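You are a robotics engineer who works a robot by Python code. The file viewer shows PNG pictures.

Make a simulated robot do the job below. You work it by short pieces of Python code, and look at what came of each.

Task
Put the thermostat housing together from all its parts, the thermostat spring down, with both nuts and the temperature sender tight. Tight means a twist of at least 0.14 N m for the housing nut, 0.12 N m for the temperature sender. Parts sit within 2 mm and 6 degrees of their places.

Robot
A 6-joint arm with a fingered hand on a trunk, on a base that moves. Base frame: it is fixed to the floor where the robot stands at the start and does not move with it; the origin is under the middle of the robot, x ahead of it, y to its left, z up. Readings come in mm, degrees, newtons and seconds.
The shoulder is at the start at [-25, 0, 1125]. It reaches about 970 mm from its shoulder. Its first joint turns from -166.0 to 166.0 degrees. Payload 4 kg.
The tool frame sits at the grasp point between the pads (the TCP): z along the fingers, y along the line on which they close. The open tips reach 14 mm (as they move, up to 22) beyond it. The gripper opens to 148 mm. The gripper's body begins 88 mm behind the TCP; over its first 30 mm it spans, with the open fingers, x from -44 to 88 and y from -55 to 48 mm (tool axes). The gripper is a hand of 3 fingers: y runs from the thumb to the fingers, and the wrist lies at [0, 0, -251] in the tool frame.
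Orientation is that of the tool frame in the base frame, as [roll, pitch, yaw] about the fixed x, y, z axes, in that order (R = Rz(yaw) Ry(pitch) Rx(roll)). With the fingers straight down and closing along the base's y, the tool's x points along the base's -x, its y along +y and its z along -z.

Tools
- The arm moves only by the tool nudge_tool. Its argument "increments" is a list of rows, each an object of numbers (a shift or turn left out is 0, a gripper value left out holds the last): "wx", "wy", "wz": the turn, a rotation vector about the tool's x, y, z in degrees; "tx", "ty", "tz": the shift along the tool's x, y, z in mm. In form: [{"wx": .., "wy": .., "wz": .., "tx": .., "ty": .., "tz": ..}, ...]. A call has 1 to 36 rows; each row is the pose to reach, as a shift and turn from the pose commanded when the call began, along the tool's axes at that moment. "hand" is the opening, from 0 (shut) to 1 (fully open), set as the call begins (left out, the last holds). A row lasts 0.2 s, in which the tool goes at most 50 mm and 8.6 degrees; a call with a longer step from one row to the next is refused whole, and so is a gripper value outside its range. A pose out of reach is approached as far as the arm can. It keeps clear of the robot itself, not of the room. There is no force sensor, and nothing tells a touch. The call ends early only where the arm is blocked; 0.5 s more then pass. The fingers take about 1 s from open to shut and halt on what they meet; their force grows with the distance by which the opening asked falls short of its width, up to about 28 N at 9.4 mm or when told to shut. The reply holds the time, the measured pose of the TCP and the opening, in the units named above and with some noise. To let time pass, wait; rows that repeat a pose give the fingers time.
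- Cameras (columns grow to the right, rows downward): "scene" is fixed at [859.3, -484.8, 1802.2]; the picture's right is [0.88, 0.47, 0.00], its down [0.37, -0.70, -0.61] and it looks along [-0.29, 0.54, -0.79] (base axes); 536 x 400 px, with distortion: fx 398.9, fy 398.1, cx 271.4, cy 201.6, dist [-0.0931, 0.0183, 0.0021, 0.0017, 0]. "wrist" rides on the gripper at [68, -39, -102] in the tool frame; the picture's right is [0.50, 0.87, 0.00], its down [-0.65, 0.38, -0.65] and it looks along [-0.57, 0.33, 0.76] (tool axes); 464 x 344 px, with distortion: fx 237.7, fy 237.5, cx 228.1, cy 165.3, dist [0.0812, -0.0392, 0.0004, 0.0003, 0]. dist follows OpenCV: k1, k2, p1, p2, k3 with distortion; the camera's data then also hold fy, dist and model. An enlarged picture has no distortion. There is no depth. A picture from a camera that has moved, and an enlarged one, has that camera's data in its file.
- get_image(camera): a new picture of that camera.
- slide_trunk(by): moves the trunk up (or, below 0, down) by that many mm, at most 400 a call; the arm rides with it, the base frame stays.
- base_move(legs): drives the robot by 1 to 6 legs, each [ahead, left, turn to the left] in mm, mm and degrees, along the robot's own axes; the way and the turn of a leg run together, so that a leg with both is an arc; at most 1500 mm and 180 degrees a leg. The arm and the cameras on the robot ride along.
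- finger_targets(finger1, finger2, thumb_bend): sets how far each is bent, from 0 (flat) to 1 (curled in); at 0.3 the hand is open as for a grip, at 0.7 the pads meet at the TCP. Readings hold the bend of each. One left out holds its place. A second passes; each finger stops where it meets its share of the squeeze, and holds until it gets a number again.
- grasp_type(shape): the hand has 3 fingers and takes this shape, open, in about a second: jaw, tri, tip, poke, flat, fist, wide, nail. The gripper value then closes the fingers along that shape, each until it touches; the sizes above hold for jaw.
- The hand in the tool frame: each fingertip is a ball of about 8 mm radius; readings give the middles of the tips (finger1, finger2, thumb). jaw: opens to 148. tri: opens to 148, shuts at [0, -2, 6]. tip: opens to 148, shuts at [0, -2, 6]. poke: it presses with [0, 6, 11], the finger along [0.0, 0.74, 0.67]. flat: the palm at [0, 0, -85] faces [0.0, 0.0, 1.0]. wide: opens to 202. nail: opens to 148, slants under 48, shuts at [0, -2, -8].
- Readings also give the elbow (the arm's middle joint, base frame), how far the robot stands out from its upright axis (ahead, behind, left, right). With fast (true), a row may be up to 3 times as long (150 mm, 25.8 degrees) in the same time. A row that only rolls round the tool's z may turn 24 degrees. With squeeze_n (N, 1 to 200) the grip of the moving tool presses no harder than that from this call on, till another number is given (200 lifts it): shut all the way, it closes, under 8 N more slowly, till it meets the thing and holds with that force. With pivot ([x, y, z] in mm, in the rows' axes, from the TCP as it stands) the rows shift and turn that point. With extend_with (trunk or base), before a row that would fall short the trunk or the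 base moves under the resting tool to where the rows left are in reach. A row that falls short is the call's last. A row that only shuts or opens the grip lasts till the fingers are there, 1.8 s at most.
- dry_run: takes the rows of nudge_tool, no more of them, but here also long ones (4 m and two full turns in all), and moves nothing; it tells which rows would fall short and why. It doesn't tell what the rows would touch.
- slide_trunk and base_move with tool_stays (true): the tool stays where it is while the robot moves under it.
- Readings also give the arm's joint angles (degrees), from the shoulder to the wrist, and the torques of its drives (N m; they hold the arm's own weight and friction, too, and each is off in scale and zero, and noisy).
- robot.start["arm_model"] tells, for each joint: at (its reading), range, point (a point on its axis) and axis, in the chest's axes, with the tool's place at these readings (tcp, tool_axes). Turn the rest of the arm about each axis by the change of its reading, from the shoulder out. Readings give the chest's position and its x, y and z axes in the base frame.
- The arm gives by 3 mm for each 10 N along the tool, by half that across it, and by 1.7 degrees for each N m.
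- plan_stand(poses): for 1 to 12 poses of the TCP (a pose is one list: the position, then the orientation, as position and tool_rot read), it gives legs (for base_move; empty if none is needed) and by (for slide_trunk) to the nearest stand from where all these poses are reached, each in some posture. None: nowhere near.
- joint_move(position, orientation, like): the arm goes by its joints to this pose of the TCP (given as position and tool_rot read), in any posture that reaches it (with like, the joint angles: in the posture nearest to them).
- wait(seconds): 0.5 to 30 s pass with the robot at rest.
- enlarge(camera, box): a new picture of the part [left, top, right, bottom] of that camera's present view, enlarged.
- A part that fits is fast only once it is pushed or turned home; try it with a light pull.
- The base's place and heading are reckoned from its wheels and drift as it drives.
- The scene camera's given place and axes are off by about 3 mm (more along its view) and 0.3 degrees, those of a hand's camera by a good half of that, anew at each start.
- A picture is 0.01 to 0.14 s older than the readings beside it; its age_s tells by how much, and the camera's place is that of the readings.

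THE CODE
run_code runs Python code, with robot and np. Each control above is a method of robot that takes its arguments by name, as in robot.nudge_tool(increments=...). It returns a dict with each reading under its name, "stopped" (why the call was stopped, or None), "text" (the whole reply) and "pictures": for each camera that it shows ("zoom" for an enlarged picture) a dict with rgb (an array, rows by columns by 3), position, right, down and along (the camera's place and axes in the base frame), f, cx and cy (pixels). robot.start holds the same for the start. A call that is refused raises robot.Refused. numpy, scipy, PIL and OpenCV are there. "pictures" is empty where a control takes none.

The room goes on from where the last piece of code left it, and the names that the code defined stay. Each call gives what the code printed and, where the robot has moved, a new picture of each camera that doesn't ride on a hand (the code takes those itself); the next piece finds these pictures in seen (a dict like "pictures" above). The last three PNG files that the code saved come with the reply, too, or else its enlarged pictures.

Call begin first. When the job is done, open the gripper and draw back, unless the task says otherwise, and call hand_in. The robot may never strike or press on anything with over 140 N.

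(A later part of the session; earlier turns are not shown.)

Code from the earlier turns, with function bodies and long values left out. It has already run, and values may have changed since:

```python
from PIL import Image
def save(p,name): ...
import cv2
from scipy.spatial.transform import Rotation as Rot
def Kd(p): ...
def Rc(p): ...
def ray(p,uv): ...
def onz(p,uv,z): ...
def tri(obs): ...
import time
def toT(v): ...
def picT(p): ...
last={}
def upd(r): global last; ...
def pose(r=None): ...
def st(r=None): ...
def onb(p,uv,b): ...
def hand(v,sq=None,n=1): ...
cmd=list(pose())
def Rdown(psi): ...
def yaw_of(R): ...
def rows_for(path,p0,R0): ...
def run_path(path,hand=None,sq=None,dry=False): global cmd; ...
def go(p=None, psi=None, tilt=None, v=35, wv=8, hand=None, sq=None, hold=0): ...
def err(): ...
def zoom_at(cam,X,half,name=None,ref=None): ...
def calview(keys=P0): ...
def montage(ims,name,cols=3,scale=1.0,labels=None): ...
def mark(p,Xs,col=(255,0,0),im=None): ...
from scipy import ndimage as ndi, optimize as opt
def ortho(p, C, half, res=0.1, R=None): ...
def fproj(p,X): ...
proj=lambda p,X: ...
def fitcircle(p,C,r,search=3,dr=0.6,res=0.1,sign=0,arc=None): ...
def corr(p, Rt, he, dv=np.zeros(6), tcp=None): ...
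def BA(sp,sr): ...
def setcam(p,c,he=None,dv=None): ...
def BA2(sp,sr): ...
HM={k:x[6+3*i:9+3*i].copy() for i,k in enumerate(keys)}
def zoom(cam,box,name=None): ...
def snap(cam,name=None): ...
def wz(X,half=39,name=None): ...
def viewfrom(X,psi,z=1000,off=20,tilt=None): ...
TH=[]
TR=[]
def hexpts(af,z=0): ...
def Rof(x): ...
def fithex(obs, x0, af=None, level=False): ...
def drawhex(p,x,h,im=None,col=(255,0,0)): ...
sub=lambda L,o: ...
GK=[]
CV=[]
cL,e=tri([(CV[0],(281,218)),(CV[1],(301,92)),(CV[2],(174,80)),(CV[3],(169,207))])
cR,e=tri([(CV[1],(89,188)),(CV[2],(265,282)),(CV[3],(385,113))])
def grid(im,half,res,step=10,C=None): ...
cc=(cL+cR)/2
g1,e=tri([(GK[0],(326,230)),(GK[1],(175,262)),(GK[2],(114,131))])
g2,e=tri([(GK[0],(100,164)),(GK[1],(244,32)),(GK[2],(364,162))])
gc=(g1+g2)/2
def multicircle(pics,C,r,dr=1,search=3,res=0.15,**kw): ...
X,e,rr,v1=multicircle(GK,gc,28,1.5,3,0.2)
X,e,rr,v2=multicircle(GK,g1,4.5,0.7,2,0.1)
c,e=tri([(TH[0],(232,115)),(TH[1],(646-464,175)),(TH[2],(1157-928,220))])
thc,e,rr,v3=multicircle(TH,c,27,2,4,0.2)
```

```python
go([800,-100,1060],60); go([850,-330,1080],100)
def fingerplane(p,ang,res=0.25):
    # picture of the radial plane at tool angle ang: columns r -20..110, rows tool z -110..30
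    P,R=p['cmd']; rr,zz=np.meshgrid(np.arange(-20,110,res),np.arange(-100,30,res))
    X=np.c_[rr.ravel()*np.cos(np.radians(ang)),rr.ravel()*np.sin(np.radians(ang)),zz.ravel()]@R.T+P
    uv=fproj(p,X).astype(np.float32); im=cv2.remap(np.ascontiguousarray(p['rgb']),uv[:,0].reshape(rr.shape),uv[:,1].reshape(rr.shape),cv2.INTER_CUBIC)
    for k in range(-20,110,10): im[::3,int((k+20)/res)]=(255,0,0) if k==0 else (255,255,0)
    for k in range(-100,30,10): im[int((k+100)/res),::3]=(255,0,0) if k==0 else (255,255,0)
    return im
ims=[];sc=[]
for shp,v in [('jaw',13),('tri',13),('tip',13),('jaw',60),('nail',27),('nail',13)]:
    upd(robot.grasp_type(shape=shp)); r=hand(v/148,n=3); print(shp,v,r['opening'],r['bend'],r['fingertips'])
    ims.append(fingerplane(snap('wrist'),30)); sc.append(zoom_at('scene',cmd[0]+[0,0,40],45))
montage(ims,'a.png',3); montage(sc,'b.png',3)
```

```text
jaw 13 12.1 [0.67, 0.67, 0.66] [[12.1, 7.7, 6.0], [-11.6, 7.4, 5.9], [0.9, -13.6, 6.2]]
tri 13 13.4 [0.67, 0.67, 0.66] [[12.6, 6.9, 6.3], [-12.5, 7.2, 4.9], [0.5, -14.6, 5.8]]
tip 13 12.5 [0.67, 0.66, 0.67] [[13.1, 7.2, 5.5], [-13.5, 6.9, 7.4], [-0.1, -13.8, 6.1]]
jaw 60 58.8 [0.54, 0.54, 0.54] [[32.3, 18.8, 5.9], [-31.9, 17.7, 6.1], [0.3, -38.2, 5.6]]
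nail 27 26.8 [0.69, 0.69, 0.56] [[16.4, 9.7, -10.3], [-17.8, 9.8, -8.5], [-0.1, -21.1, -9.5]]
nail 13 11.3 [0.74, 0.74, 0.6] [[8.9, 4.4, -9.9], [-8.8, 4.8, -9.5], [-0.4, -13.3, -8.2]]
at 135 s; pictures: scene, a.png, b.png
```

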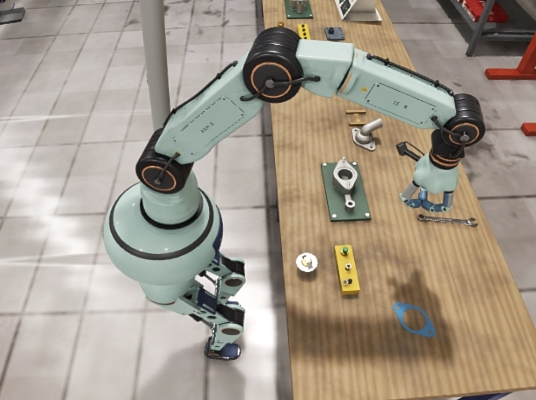

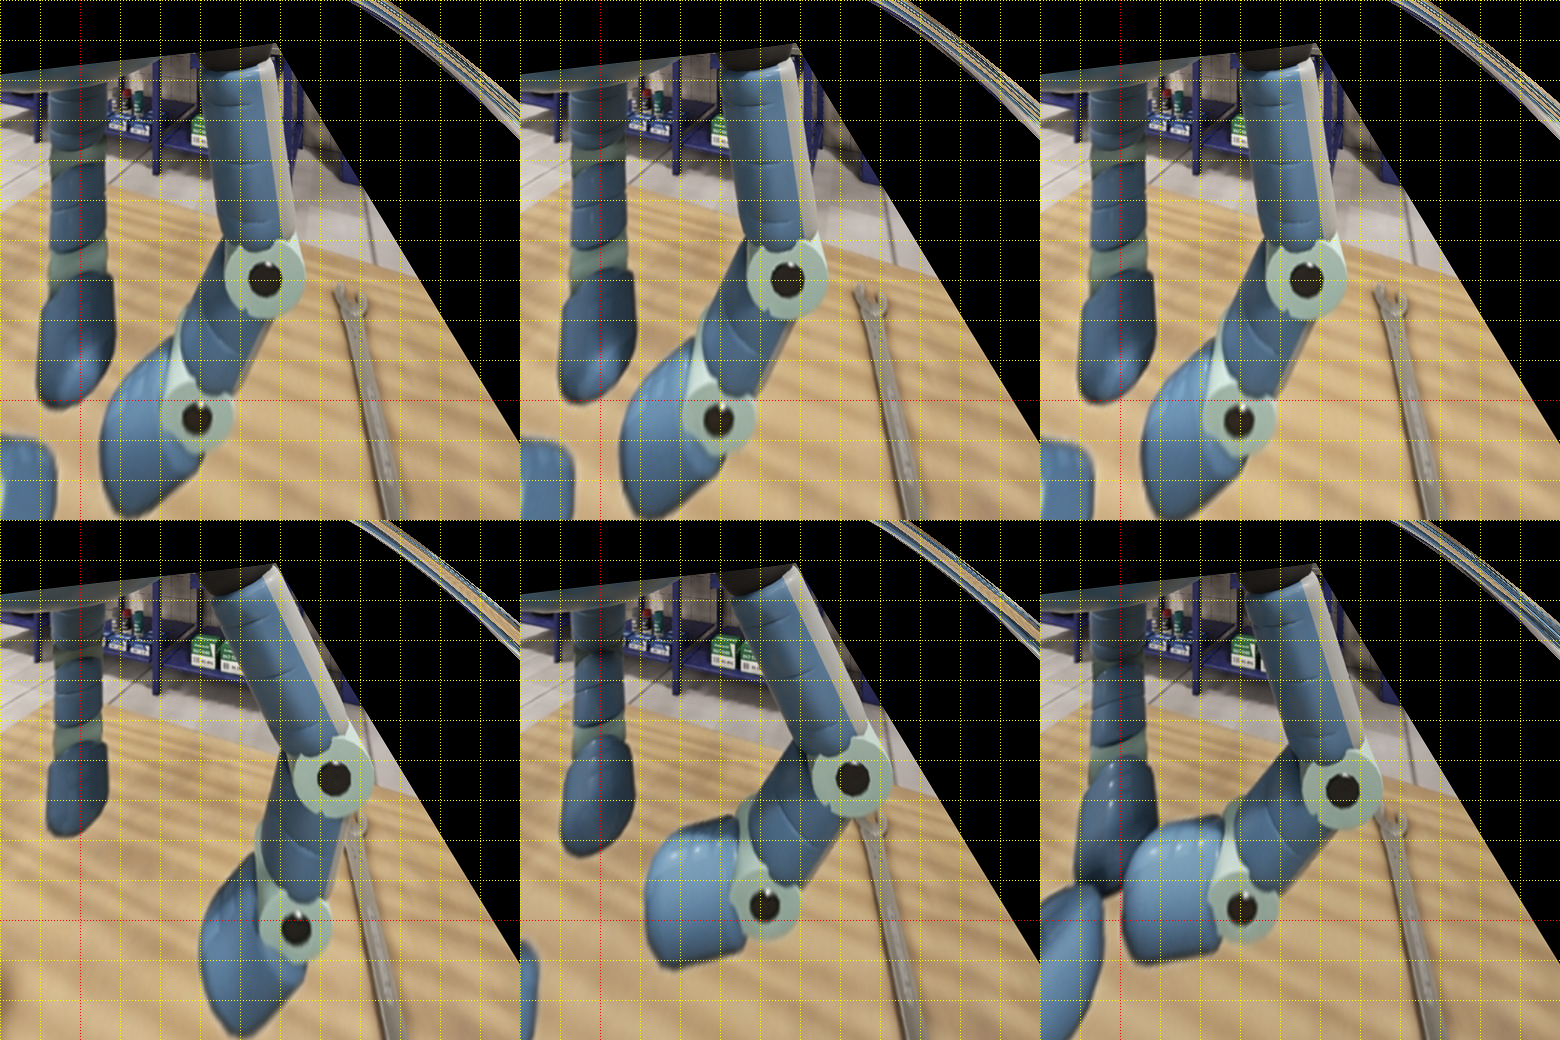

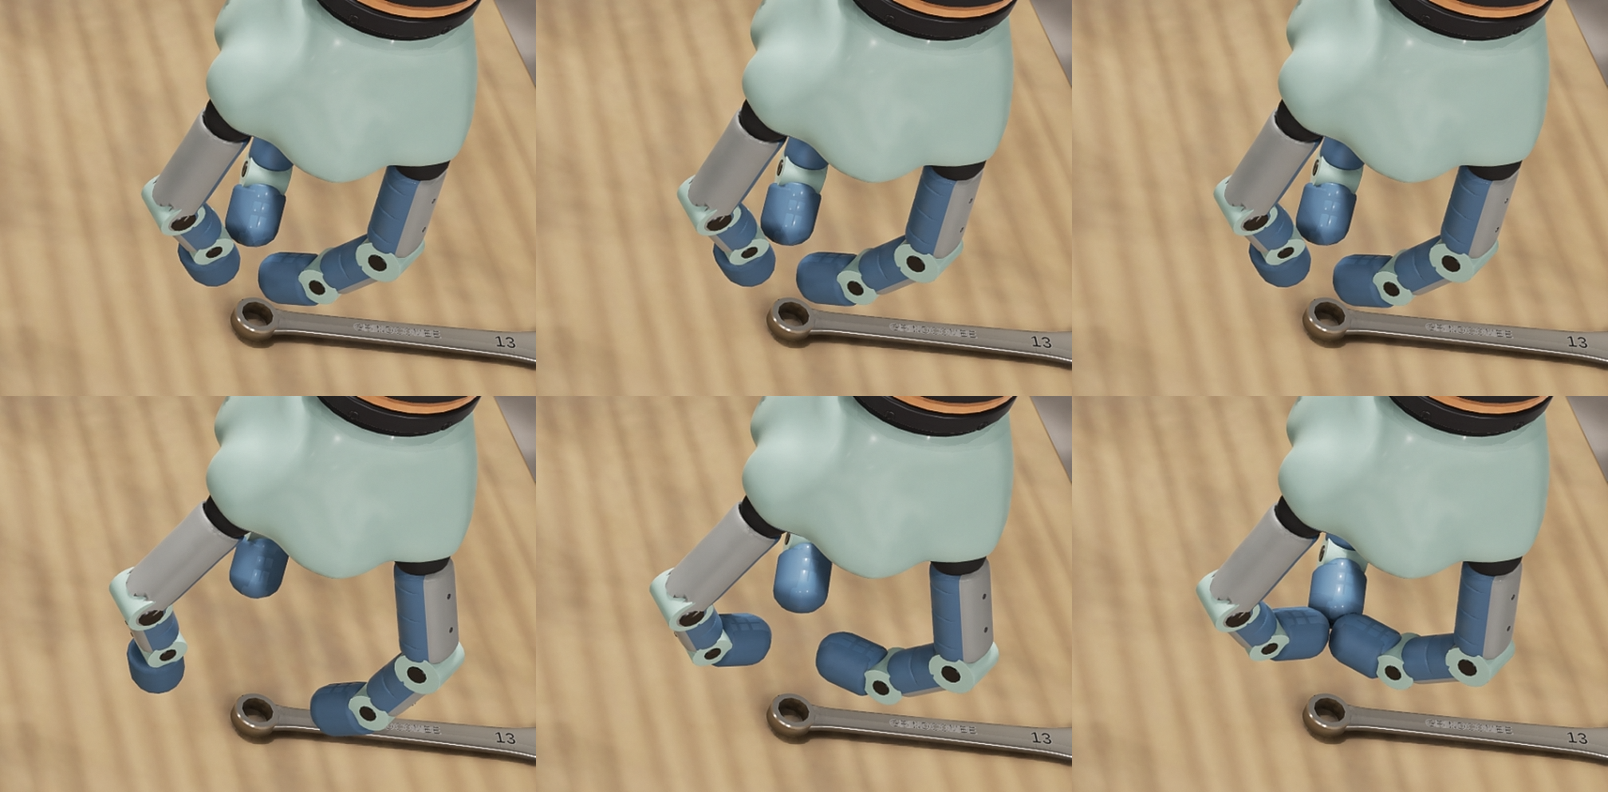

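```python
upd(robot.grasp_type(shape='jaw')); hand(1.0)
SN=[]
for psi in [100,30,130,210]:
    viewfrom([696,-343],psi,965,15); SN.append(wz([696,-343,912],39))
sc_,e,rr,v=multicircle(SN,[696,-343,925.4],7,1,2.5,0.1); print('cap top',sc_,e,rr)
montage(SN,'a.png',2,1.5)
```

```text
cap top [ 696.08 -343.25  923.73] [1.23, 0.18, 0.7, 0.7] [np.float64(7.03), np.float64(7.11), np.float64(7.05), np.float64(6.99)]
at 145 s; pictures: scene, a.png
```

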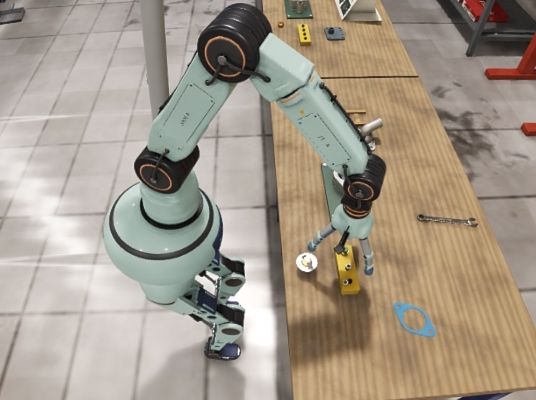

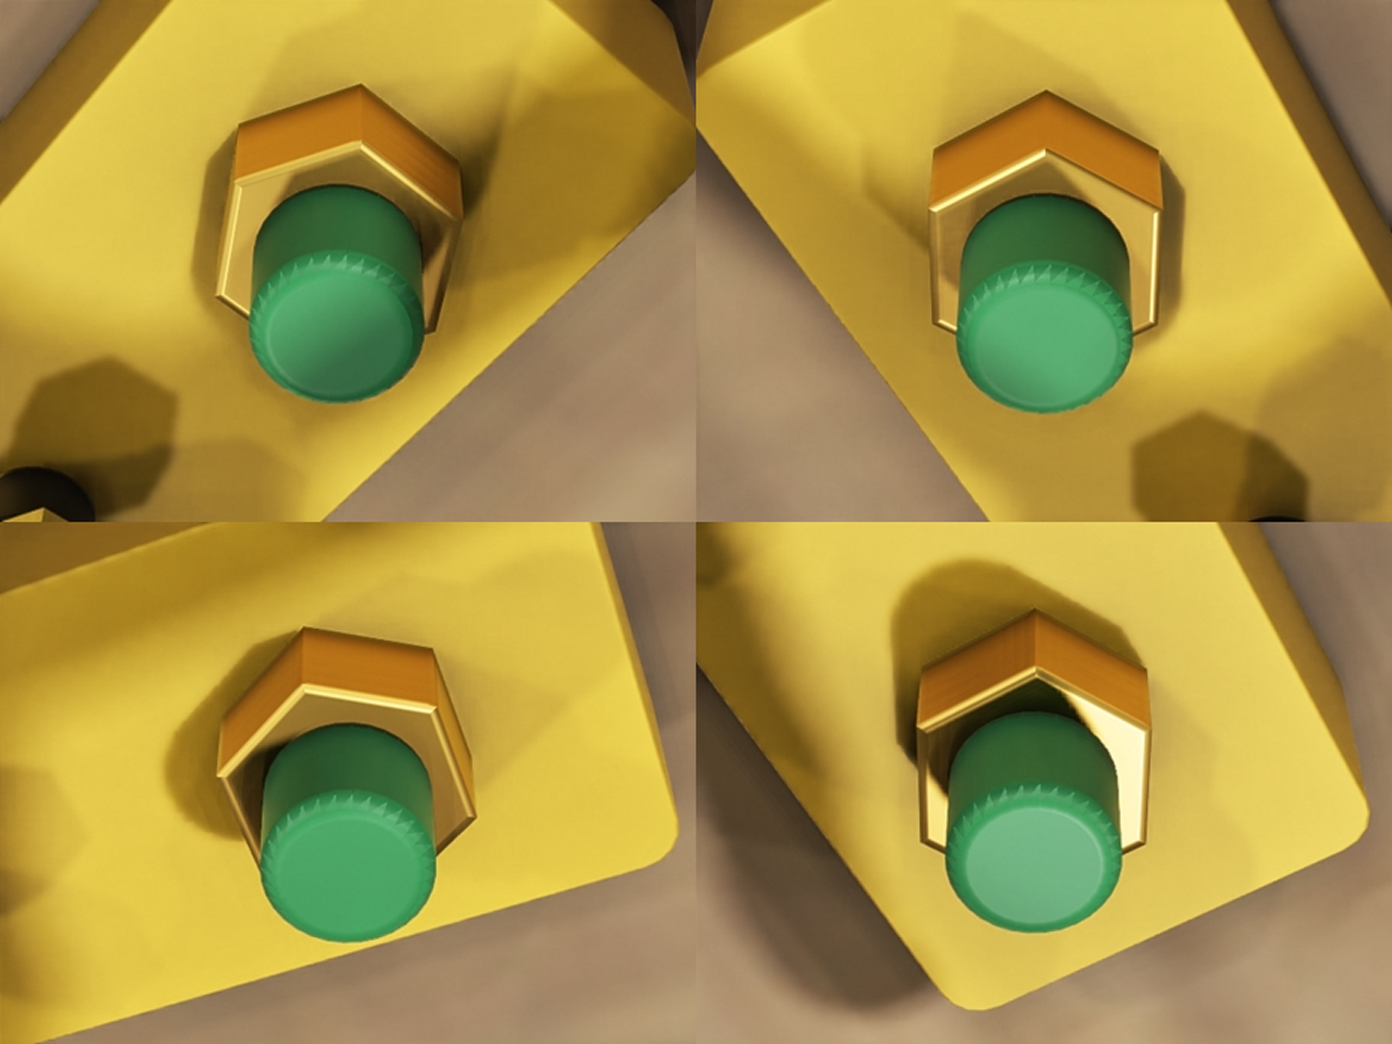

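```python
def sb(L,o,s=1.5): return [(np.array(u,float)-o+0.5)/s-0.5 for u in L]
os_=[(SN[0],sb([(360,143),(235,183),(216,296),(464,219),(436,331)],(0,0))),
     (SN[1],sb([(1046,149),(929,209),(932,324),(1162,209),(1158,323)],(696,0))),
     (SN[2],sb([(304,685),(436,707),(477,817),(217,776)],(0,522))),
     (SN[3],sb([(1036,667),(917,727),(921,843),(1152,729),(1147,844)],(696,522)))]
xs,e=fithex(os_,[696,-343.2,910,0,0,0,19],level=True); print('top',xs,e)
ob=[(SN[0],sb([(362,85),(239,124),(459,162)],(0,0))),(SN[1],sb([(1046,90),(934,151),(1159,151)],(696,0))),(SN[2],sb([(304,627),(433,649),(222,719)],(0,522))),(SN[3],sb([(1035,609),(922,669),(1147,670)],(696,522)))]
xb,e=fithex(ob,[696,-343.2,902,0,0,0,xs[6]],af=xs[6],level=True); print('bottom',xb,e)
# per-view offsets
for p,u in os_:
    print(fithex([(p,u)],xs,af=xs[6],level=True))
```

```text
top [ 696.09 -343.29  912.81    0.      0.      0.08   19.01] 0.491512569559748
bottom [ 696.2  -343.24  902.89   -0.     -0.     61.31   19.01] 0.45793575200764874
(array([ 695.32, -343.51,  911.9 ,    0.  ,   -0.  ,   59.93,   19.01]), np.float64(0.0642732877815529))
(array([ 696.17, -342.94,  913.47,    0.  ,    0.  ,   60.06,   19.01]), np.float64(0.045404340749454604))
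(array([ 696.54, -343.16,  913.41,   -0.  ,    0.  ,   59.57,   19.01]), np.float64(0.04495595578025223))
(array([ 696.25, -344.14,  914.26,   -0.  ,   -0.  ,   59.57,   19.01]), np.float64(0.025834286029240268))
at 145 s; pictures: none, as the robot has not moved
```

```python
def tips():
    t=np.array(last['fingertips']); return np.c_[np.hypot(t[:,0],t[:,1]),t[:,2]].ravel()
go([696.1,-343.3,960],120); hand(34/148,n=2); print(last['opening'],tips())
go([696.1,-343.3,930],v=15); go([696.1,-343.3,918.5],v=6,hold=1); st(); print(err())
a=wz([696.1,-343.3,912],50,'a.png'); b=zoom_at('scene',[703,-345,915],45,'b.png')
```

```text
34.6 [24.73  6.7  24.76  5.   24.7   6.5 ]
t 152.6 pos [ 694.11 -343.69  917.7 ] rpy [-179.7    0.1  120. ] open 34.3 jaw bend [0.61, 0.61, 0.61] q [17.1, 22.6, 0.0, 115.1, 3.6, 35.2, -52.0]
(array([-1.99, -0.39, -0.8 ]), array([-0.24,  0.21, -0.  ]))
at 153 s; pictures: scene, a.png, b.png
```

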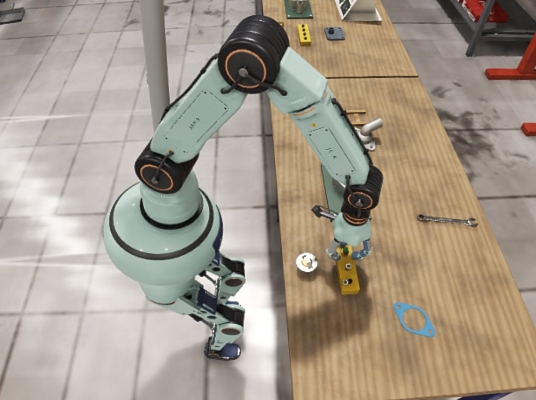

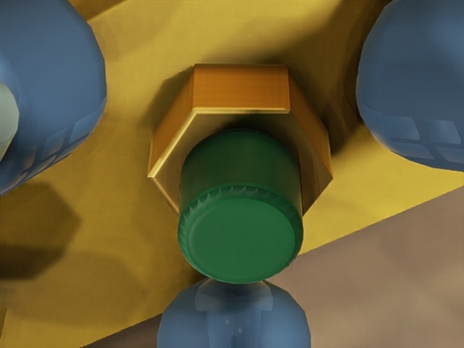

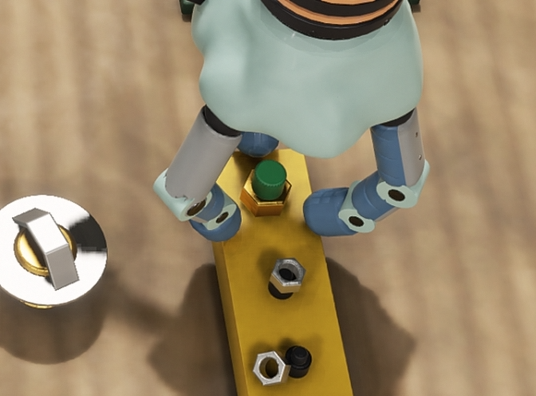

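```python
x_,e=fithex([(a,[np.array(u,float) for u in [(192,108),(290,110),(333,178),(148,177)]])],xs,af=19,level=True); print(x_,e)
go([696.1+0.5*(x_[0]-696.1),-343.3+(x_[1]+343.3),917.6],hold=1)
r=hand(0,sq=12,n=3); print(r['opening'],tips())
a=wz([696.1,-343.3,912],50)
go(cmd[0]+[0,0,12],v=4); b=wz(cmd[0]+[0,0,-10],50); print(last['opening'],tips())
go(cmd[0]+[0,0,30],v=8); c=wz(cmd[0]+[0,0,-10],50); print(last['opening'],tips())
montage([a,b,c],'a.png'); s=zoom_at('scene',cmd[0]+[5,0,-20],45,'b.png')
```

```text
[ 695.93 -342.06  913.88    0.     -0.     59.67   19.01] 0.04655127118320857
15.9 [13.62  6.   14.71  5.3  14.9   4.8 ]
15.9 [13.62  6.   14.71  5.3  14.9   4.8 ]
15.9 [13.62  6.   14.8   5.1  14.9   4.8 ]
at 157 s; pictures: scene, a.png, b.png
```

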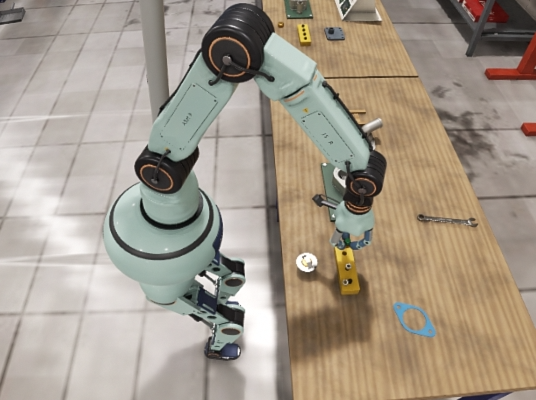

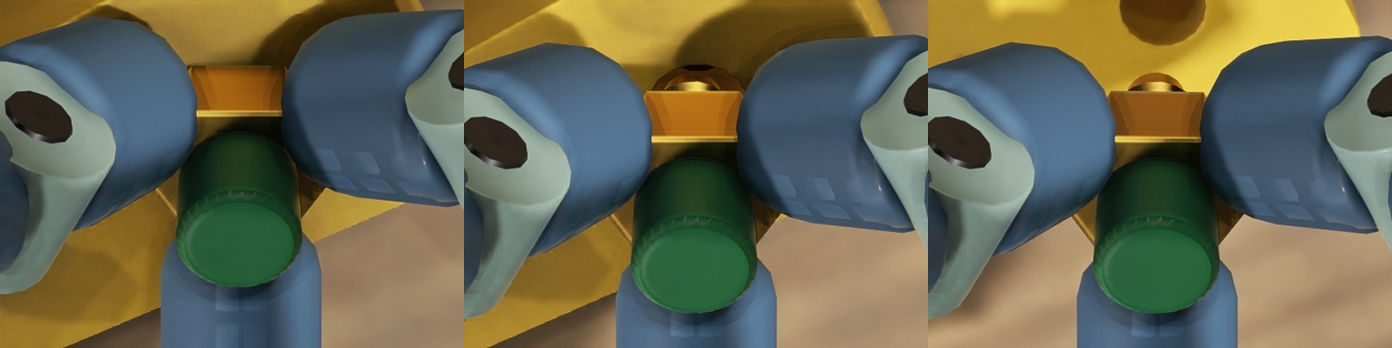

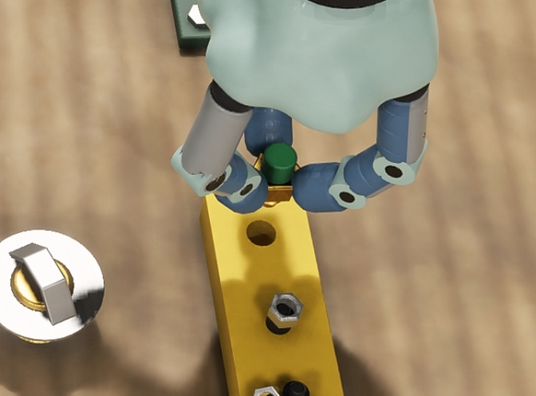

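```python
go([696,-343,1020],v=20)
h0=wz(cmd[0]+[0,0,-6],39,'a.png')
go([700,-380,1100],180,tilt=[-40,0,0],v=25,wv=6,hold=1); st()
s=zoom_at('scene',cmd[0]+[5,-10,-5],45,'b.png'); print(s['f'],np.linalg.norm(cmd[0]-s['position']))
```

```text
t 161.3 pos [ 698.93 -380.33 1098.9 ] rpy [-139.7    0.1 -180. ] open 15.9 jaw bend [0.67, 0.66, 0.65] q [0.5, 7.6, 0.0, 113.3, -48.1, 60.0, -64.3]
2319.3 874.196375112493
at 161 s; pictures: scene, a.png, b.png
```

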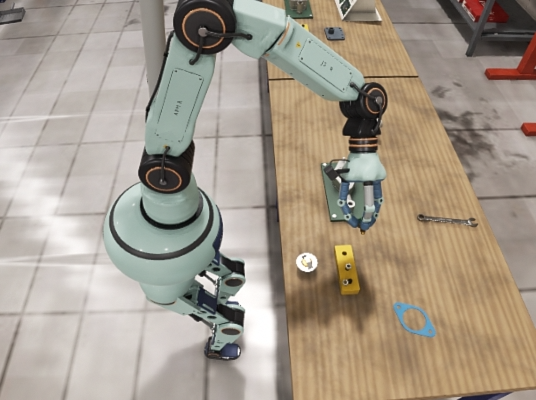

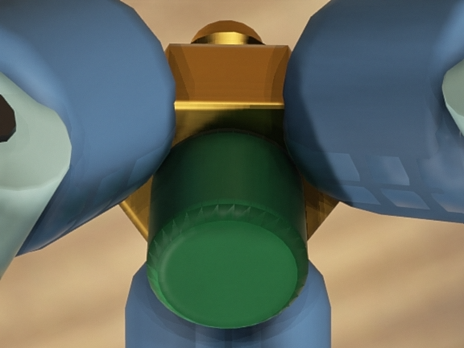

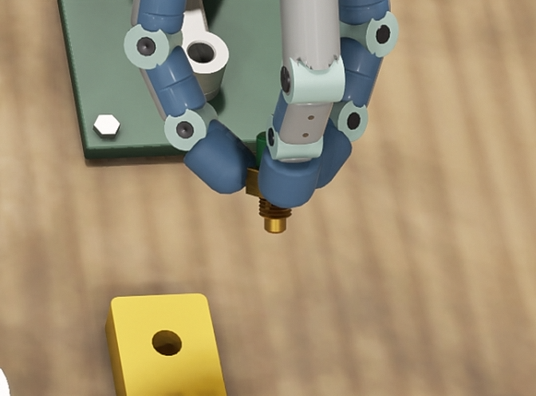

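```python
BOSS=HM['boss']
go([BOSS[0],BOSS[1]-30,1020],210,v=25,wv=6); go([BOSS[0],BOSS[1],965],v=15,hold=1); st()
def circ(C,r,R=np.eye(3),n=48):
    t=np.linspace(0,2*np.pi,n,endpoint=False); return np.array(C)+np.c_[r*np.cos(t),r*np.sin(t),0*t]@R.T
def poly(im,p,X,col=(255,0,0),s=1,closed=True):
    q=(proj(p,X)+0.5)*s-0.5; cv2.polylines(im,[np.round(q*16).astype(np.int32)],closed,col,1,cv2.LINE_AA,4); return im
def big(p,s=2): return cv2.resize(np.ascontiguousarray(p['rgb']),None,fx=s,fy=s,interpolation=cv2.INTER_CUBIC)
def tool2w(v,c=None): c=c or cmd; return c[0]+np.array(v,float)@c[1].T
h1=wz(cmd[0]+[0,0,-6],39)
capX,rr,s_,v=fitcircle(h1,cmd[0]+[0,0,8],5.7,2,0.5,0.08); print(capX-cmd[0],rr)
im=big(h1)
for z in (3.7,13.7): poly(im,h1,tool2w(hexpts(19,z)@Rot.from_euler('z',0,degrees=True).as_matrix().T),s=2)
for z,r_ in ((3.7,7),(-7,7),(-8.3,5.7),(21.7,6),(27.7,4)): poly(im,h1,tool2w(circ([0,0,z],r_)),(0,255,255),2)
Image.fromarray(im).save('a.png'); h2=snap('wrist','b.png')
```

```text
t 164.9 pos [ 735.65 -192.19  964.4 ] rpy [-179.8    0.1 -150.1] open 15.9 jaw bend [0.67, 0.66, 0.65] q [-3.1, 18.9, 0.0, 110.5, -0.8, 42.7, -118.2]
[0.61 0.26 8.  ] 6.100009604174424
at 165 s; pictures: scene, a.png, b.png
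```

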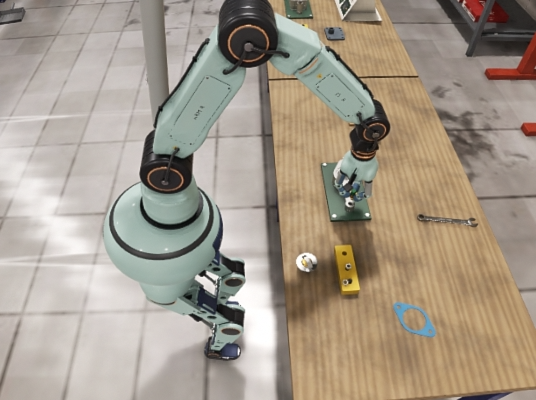

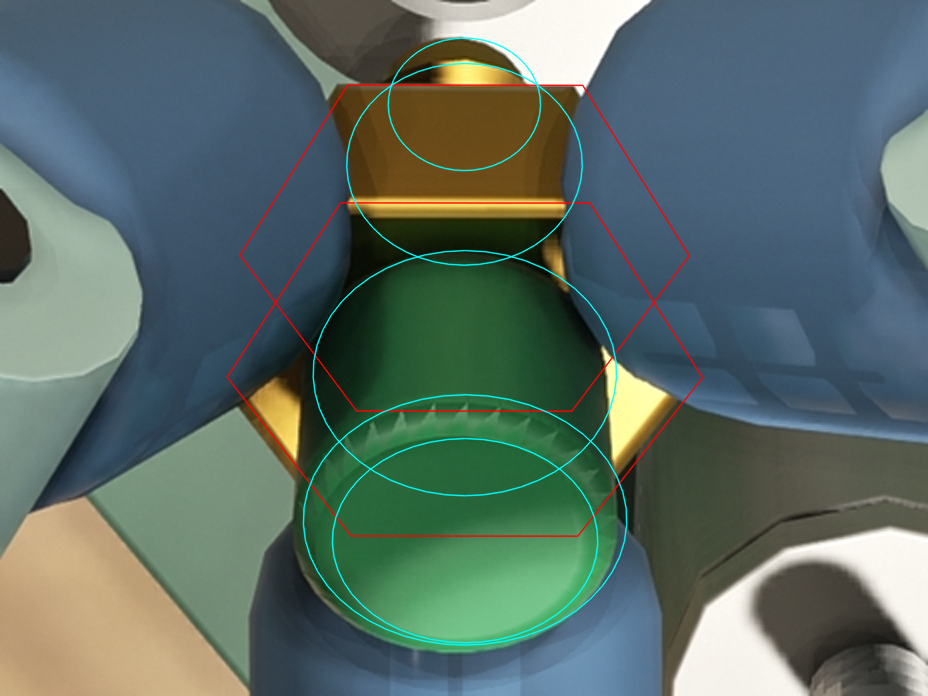

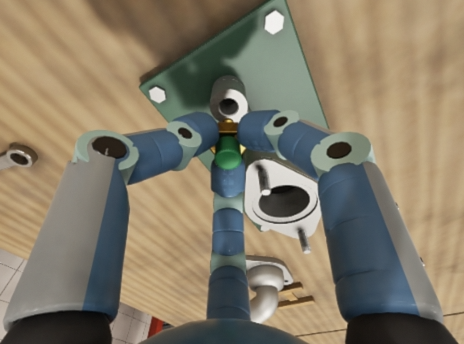

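```python
FE={'studR':(HM['studR'],2.98,0.15,0.06),'studL':(HM['studL'],2.98,0.15,0.06),'boss':(HM['boss'],13.0,0.3,0.1),'bore':(HM['bore'],22.0,0.4,0.15),
    'bosshole':(HM['boss'],7.0,0.3,0.08)}
def locate(names,show=None,verbose=True,sz=0.7):
    obs=[];vs=[]
    for k in names:
        X,r,dr,res=FE[k]; p=wz(X,39 if r<15 else 70)
        Y,rr,s,v=fitcircle(p,X,r,2.5,dr,res); obs.append((p,X,proj(p,Y)[0])); vs.append(cv2.resize(v,(300,300)))
        if verbose: print('  ',k,Y-X,round(rr,2),round(s,2))
    c=(cmd[0].copy(),cmd[1].copy())
    def f(d):
        res=[]
        for p,X,uv in obs:
            q=setcam(p,c,None,d); res+=list((proj(q,X)[0]-uv)/p['f']*np.linalg.norm(X-p['position'])/0.05)
        return np.r_[res,d[:2]/1.0,d[2]/sz,d[3:]/0.07]
    o=opt.least_squares(f,np.zeros(6))
    if show: montage(vs,show,len(vs))
    if verbose: print('offset',o.x,'rms',round(np.sqrt(np.mean(o.fun[:-6]**2))*0.05,3))
    return o.x
d=locate(['studR','studL','boss'],'a.png')
go(cmd[0]+[0,0,-10],v=10,hold=1); d=locate(['studR','studL','boss'])
go(cmd[0]+[0,0,-7],v=10,hold=1); d=locate(['studR','studL','boss'],'b.png')
```

```text
studR [0.26 0.47 0.  ] 3.05 0.42
   studL [0.07 1.12 0.  ] 3.02 0.21
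   boss [0.24 0.45 0.  ] 13.08 0.3
offset [-0.23 -0.25 -0.17 -0.1  -0.02 -0.11] rms 0.042
   studR [0.65 0.67 0.  ] 3.07 0.44
   studL [0.4 1.8 0. ] 3.04 0.21
   boss [0.67 0.3  0.  ] 13.24 0.21
offset [-0.48  0.11 -0.65 -0.11  0.   -0.16] rms 0.039
   studR [ 0.63 -0.6   0.  ] 3.04 0.44
   studL [ 0.36 -0.49  0.  ] 3.0 0.21
   boss [ 0.6  -0.29  0.  ] 12.97 0.17
offset [-0.76  0.2   0.34 -0.08 -0.05 -0.12] rms 0.055
at 166 s; pictures: scene, a.png, b.png
```

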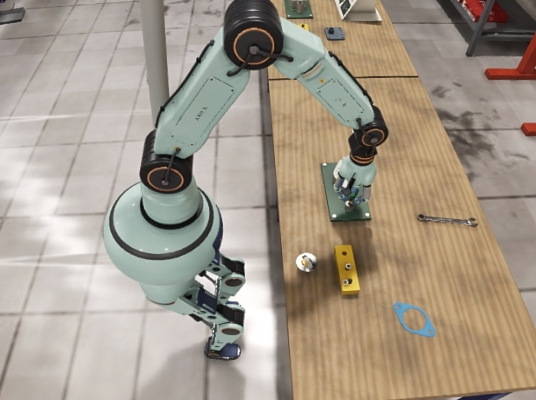

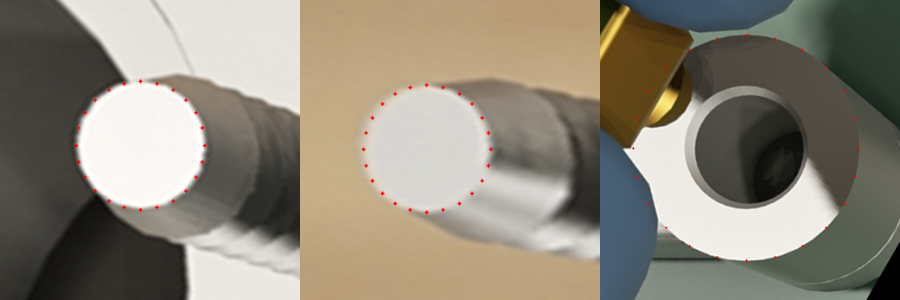

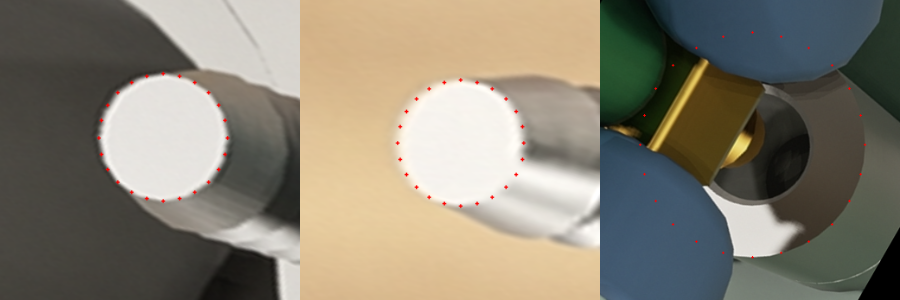

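```python
SC=np.array([BOSS[0]+0.3,BOSS[1],0])
ims=[]
for z in (941,937.5,935.5):
    go(SC+[0,0,z],v=2,hold=1); d=locate(['studR','studL'],verbose=False); print(z,d,err()[0],last['joint torques'],last['opening'])
    ims.append(wz(cmd[0]+[0,0,-8],39))
montage(ims,'a.png'); s=zoom_at('scene',cmd[0]+[5,0,-10],45,'b.png')
```

```text
941 [-0.5   0.71 -1.33 -0.03 -0.   -0.11] [-1.73  0.14 -1.4 ] [-1.23, -16.53, 1.3, -5.72, -0.2, 0.06, -0.07] 15.9
937.5 [-0.31  0.88 -0.49  0.   -0.   -0.1 ] [-1.22  1.   -0.2 ] [-1.29, -15.94, 1.25, -5.6, -0.18, -0.02, -0.05] 15.9
935.5 [-0.21  0.82 -0.73 -0.01 -0.   -0.1 ] [-1.11  0.   -0.4 ] [-1.36, -16.7, 1.25, -5.35, -0.19, -0.07, -0.05] 15.9
at 169 s; pictures: scene, a.png, b.png
```

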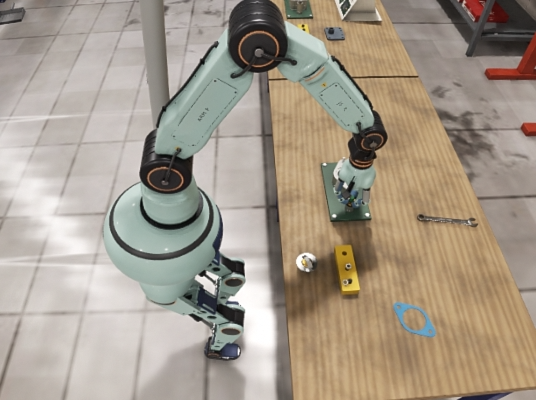

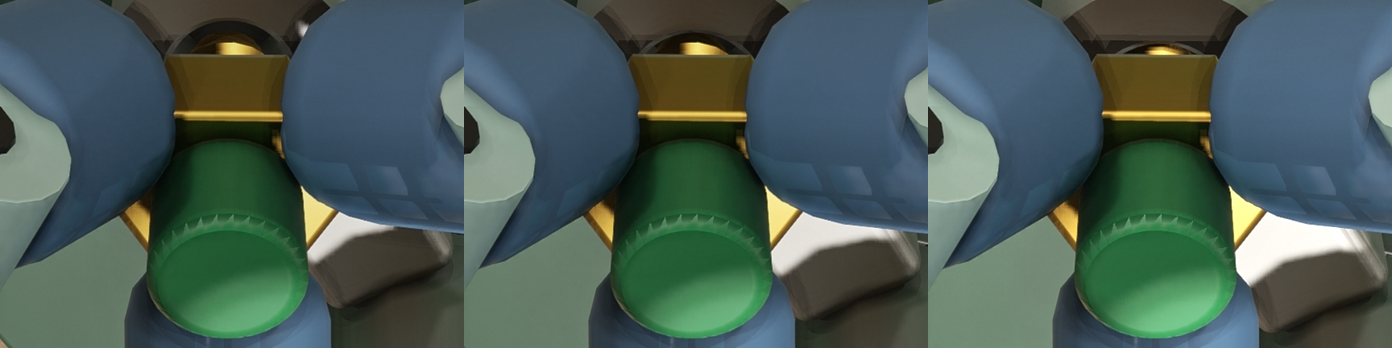

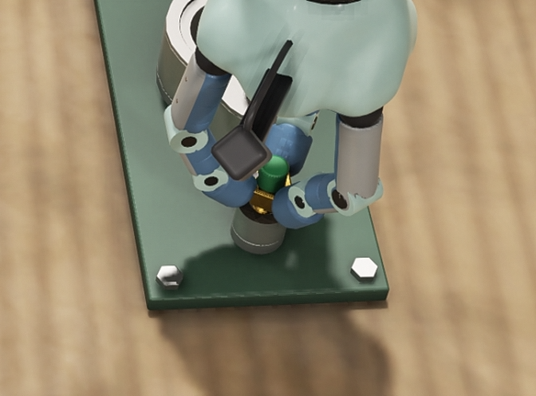

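```python
def tq(n=4):
    T=[]
    for i in range(n): T.append(upd(robot.wait(seconds=0.5))['joint torques'])
    return np.mean(T,0),np.std(T,0)
print(tq(6))
SC=np.array([BOSS[0]+0.2,BOSS[1]-0.4,0]); ims=[]
for z in (934.5,933.5,932.5):
    go(SC+[0,0,z],v=2,hold=1); d=locate(['studR','studL'],verbose=False); print(z,d,err()[0],tq(2)[0],last['opening'])
    ims.append(wz(cmd[0]+[0,0,-8],39))
montage(ims,'a.png'); s=zoom_at('scene',cmd[0]+[5,0,-10],45,'b.png')
```

```text
(array([ -1.01, -16.84,   1.18,  -5.88,  -0.28,  -0.15,  -0.05]), array([0.19, 0.12, 0.08, 0.21, 0.03, 0.02, 0.01]))
934.5 [-2.28 -3.14  1.29  0.36 -0.01 -0.38] [-1.9   1.05 -1.8 ] [  0.18 -16.98   1.12  -5.98  -0.63  -0.15  -0.07] 15.5
933.5 [-0.67  1.16 -0.45  0.   -0.   -0.1 ] [-1.96  0.97 -0.7 ] [  0.14 -17.07   1.33  -5.99  -0.62  -0.14  -0.06] 15.5
932.5 [-0.6   1.3   0.2   0.03 -0.   -0.1 ] [-1.9   1.05 -0.1 ] [ -0.8  -15.31   1.27  -4.88  -0.32  -0.01  -0.06] 15.7
at 176 s; pictures: scene, a.png, b.png
```

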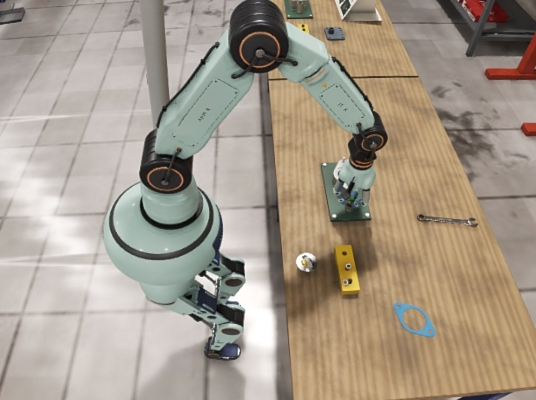

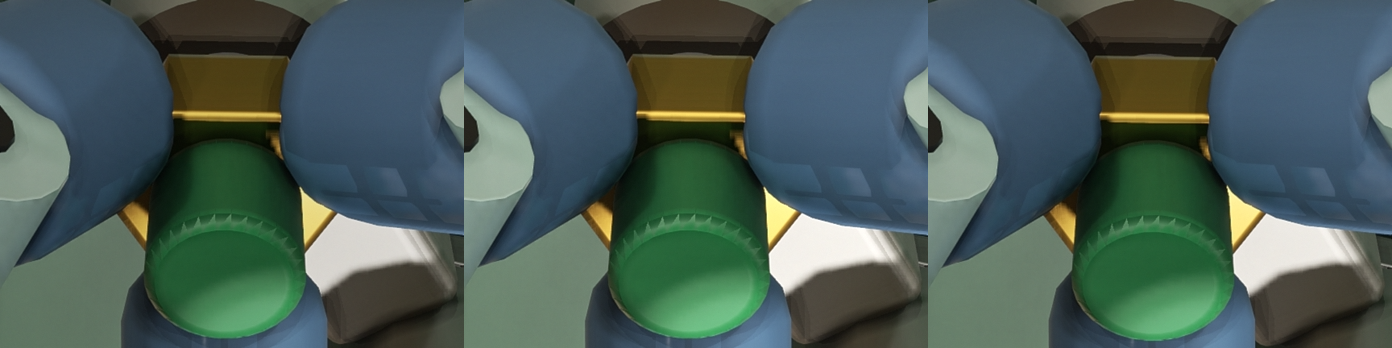

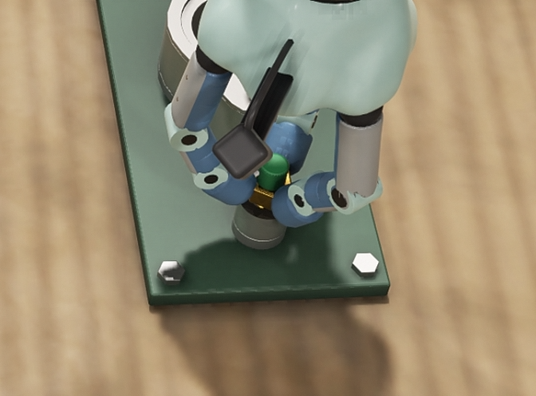

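```python
SC=np.array([BOSS[0]+0.1,BOSS[1]+0.1,0])
go(SC+[0,0,932.3],psi=150,wv=10,hold=1); print(err(),tq(2)[0],last['opening'])
d=locate(['studR','studL'],'b.png')
a=wz(cmd[0]+[0,0,-8],39,'a.png'); snap('wrist','c.png')
```

```text
(array([-0.4, -0.4,  0.2]), array([-0.12,  0.19, -0.1 ])) [  0.32 -15.05   1.26  -4.43  -0.61   0.27  -0.07] 15.7
   studR [ 1.38 -2.34  0.  ] 2.86 0.08
   studL [2.5 2.5 0. ] 2.83 0.0
offset [ 1.77  4.14 -2.9  -0.36  0.    0.2 ] rms 0.063
at 179 s; pictures: scene, b.png, a.png, c.png
```

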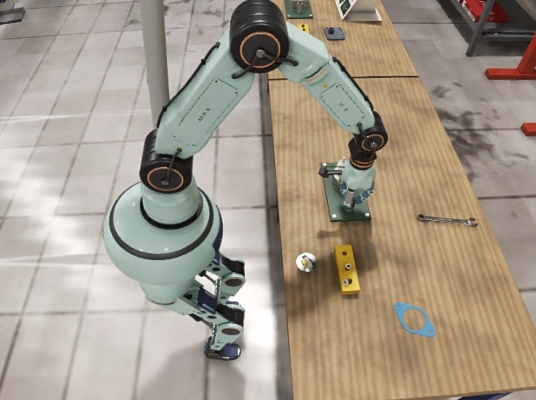

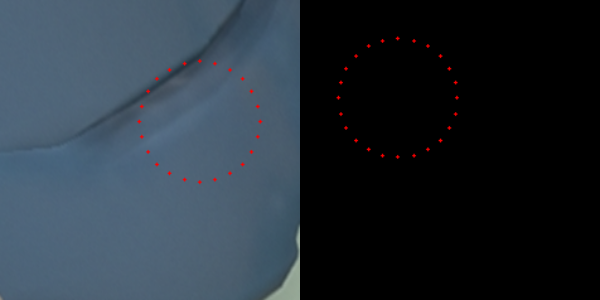

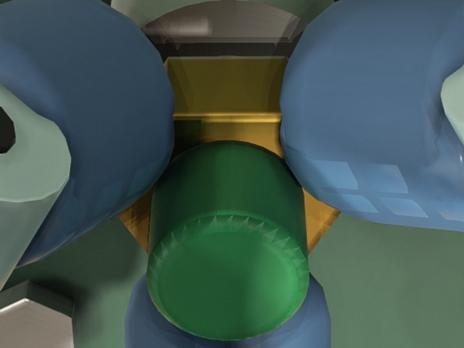

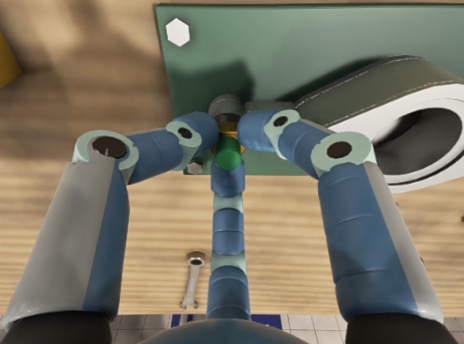

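```python
ims=[a]
for z in (934,935.5):
    go(SC+[0,0,z],hold=1); print(z,err()[0],tq(2)[0],last['opening']); ims.append(wz(cmd[0]+[0,0,-8],39))
go(SC+[0,0,932.8],hold=1); print(err()[0],tq(2)[0],last['opening']); ims.append(wz(cmd[0]+[0,0,-8],39))
montage(ims,'a.png',2)
```

```text
934 [-0.29 -0.23 -1.1 ] [ -0.79 -17.27   1.25  -5.81  -0.29   0.1   -0.06] 15.7
935.5 [-1.12  0.73 -2.4 ] [  0.21 -18.7    1.18  -6.5   -0.6    0.12  -0.06] 16.1
[-1.84  1.86 -0.5 ] [  0.35 -16.18   1.23  -5.38  -0.68   0.01  -0.06] 15.9
at 183 s; pictures: scene, a.png
```

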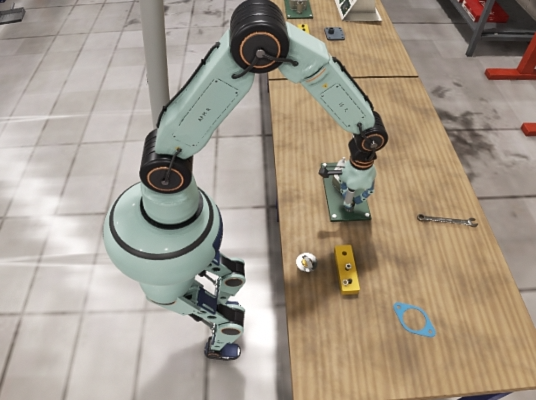

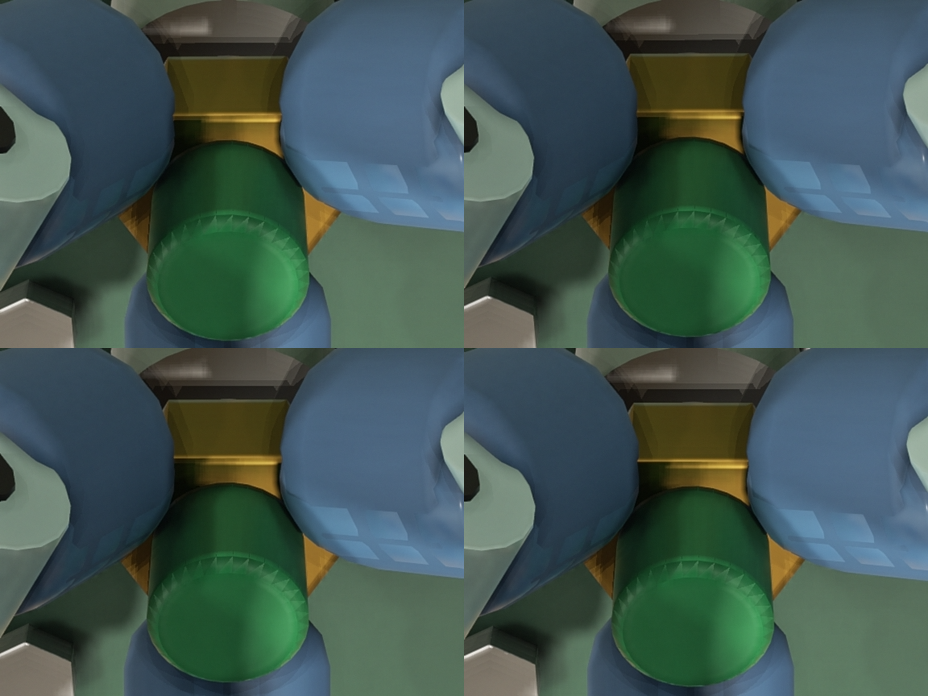

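```python
def stroke(C,ps0,ps1,op,sq=12,wv=15,dz=0,log=True):
    hand(op/148,n=1)
    go(np.array(C,float),wv=8) if np.linalg.norm(np.array(C)-cmd[0])>1e-6 else None
    go(psi=ps0,wv=20)
    hand(0,sq=sq,n=1); o0=last['opening']; t0=last['joint torques'][6]
    go(psi=ps1,wv=wv)
    if log: print('z %.1f open %.1f->%.1f  t7 %.2f->%.2f t4 %.1f  yaw err %.1f'%(C[2],o0,last['opening'],t0,last['joint torques'][6],last['joint torques'][3],err()[1][2]), 't',last['time_s'])
t0=time.time(); ims=[]
for k in range(6):
    stroke(SC+[0,0,932.8-0.25*k],210,150,30)
    if k in(0,2,5): ims.append(wz(cmd[0]+[0,0,-12],39))
print(time.time()-t0); montage(ims,'a.png')
```

```text
z 932.8 open 17.2->16.8  t7 -0.07->-0.01 t4 -6.4  yaw err 0.1 t 187.9
z 932.5 open 16.2->16.1  t7 -0.05->-0.01 t4 -4.7  yaw err -0.2 t 193.3
z 932.3 open 14.6->14.1  t7 -0.08->-0.09 t4 -5.5  yaw err -0.1 t 198.2
z 932.0 open 13.6->13.7  t7 -0.04->-0.08 t4 -5.3  yaw err 0.1 t 202.8
z 931.8 open 14.0->14.1  t7 0.00->-0.07 t4 -6.1  yaw err 0.1 t 207.6
z 931.5 open 14.9->13.1  t7 -0.04->-0.09 t4 -5.1  yaw err 0.3 t 212.5
41.03970980644226
at 212 s; pictures: scene, a.png
```

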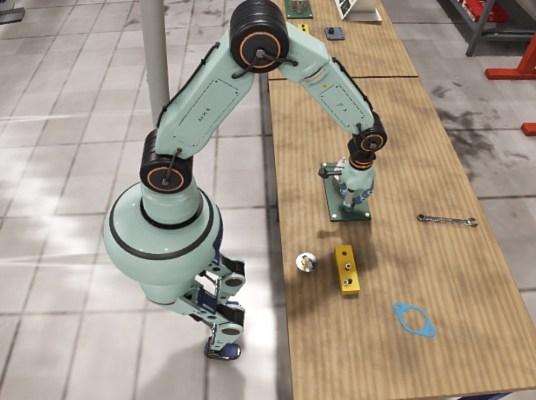

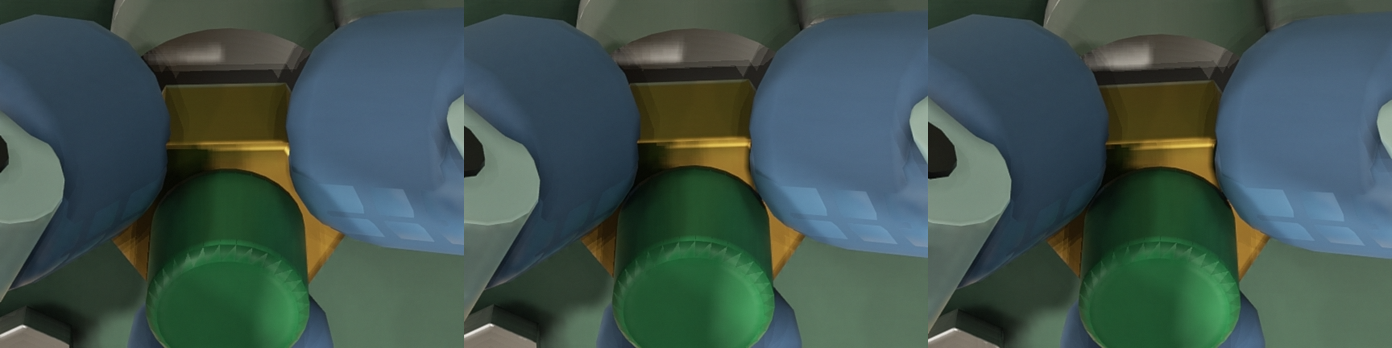

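```python
ims=[]
for k in range(8):
    stroke(SC+[0,0,max(930-0.25*k,928.7)],210,150,30)
    if k in(1,4,7): ims.append(wz(cmd[0]+[0,0,-12],39))
    if abs(last['joint torques'][6])>0.2: break
montage(ims,'a.png')
```

```text
z 930.0 open 16.4->15.9  t7 -0.02->0.00 t4 -5.8  yaw err 0.3 t 217.9
z 929.8 open 16.3->16.1  t7 -0.08->-0.07 t4 -4.2  yaw err 0.2 t 222.5
z 929.5 open 16.1->16.9  t7 -0.07->-0.10 t4 -5.3  yaw err -0.2 t 227.2
z 929.2 open 16.4->16.6  t7 -0.08->0.01 t4 -5.8  yaw err 0.2 t 232.5
z 929.0 open 17.8->16.4  t7 -0.05->-0.09 t4 -5.5  yaw err -0.1 t 237.4
z 928.8 open 16.1->15.4  t7 -0.07->-0.07 t4 -5.2  yaw err -0.1 t 242.6
z 928.7 open 15.3->14.9  t7 -0.08->-0.05 t4 -6.0  yaw err 0.1 t 247.2
z 928.7 open 15.6->15.0  t7 -0.10->-0.07 t4 -4.6  yaw err 0.0 t 252.0
at 252 s; pictures: scene, a.png
```

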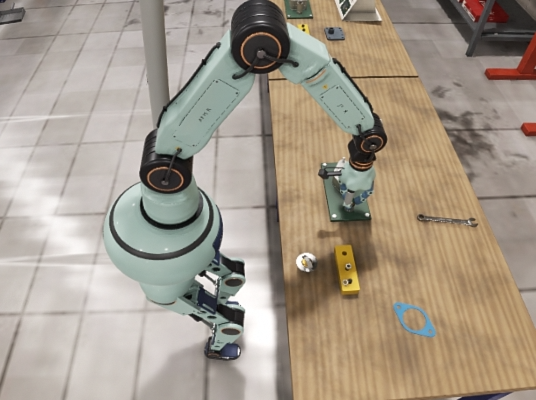

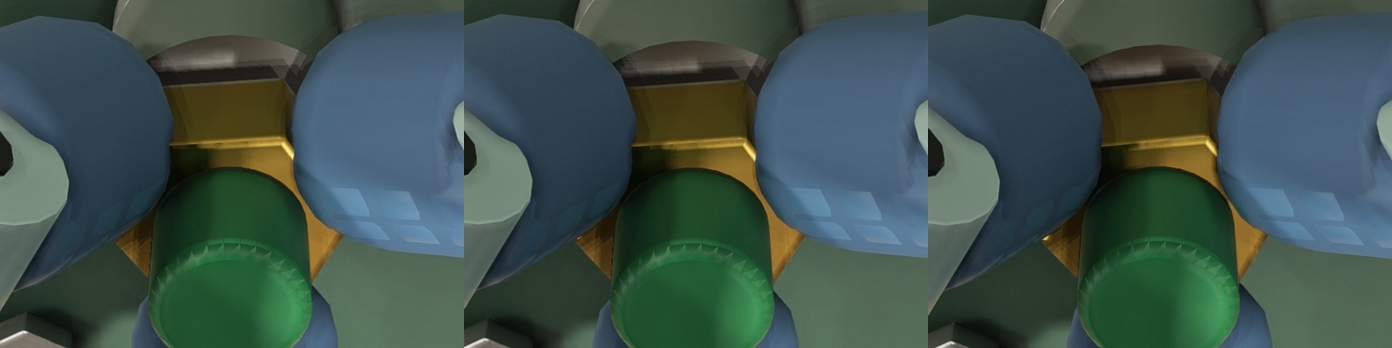

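```python
ims=[]
for k in range(8):
    stroke(SC+[0,0,928.3],216,154,30,sq=15)
    ims.append(wz(cmd[0]+[0,0,-12],39))
    if abs(last['joint torques'][6]+0.05)>0.13: break
print(tq(3))
montage(ims[-3:],'a.png')
```

```text
z 928.3 open 14.5->14.4  t7 -0.03->-0.02 t4 -6.2  yaw err 0.1 t 257.5
z 928.3 open 12.4->12.5  t7 -0.06->-0.04 t4 -5.8  yaw err -0.3 t 262.5
z 928.3 open 13.3->12.8  t7 -0.02->0.08 t4 -6.0  yaw err 0.3 t 267.7
z 928.3 open 14.1->13.0  t7 -0.08->0.16 t4 -7.2  yaw err 0.4 t 272.7
(array([ -0.12, -18.32,   1.25,  -7.53,  -0.19,  -0.76,   0.21]), array([0.09, 0.04, 0.05, 0.06, 0.02, 0.05, 0.01]))
at 274 s; pictures: scene, a.png
```

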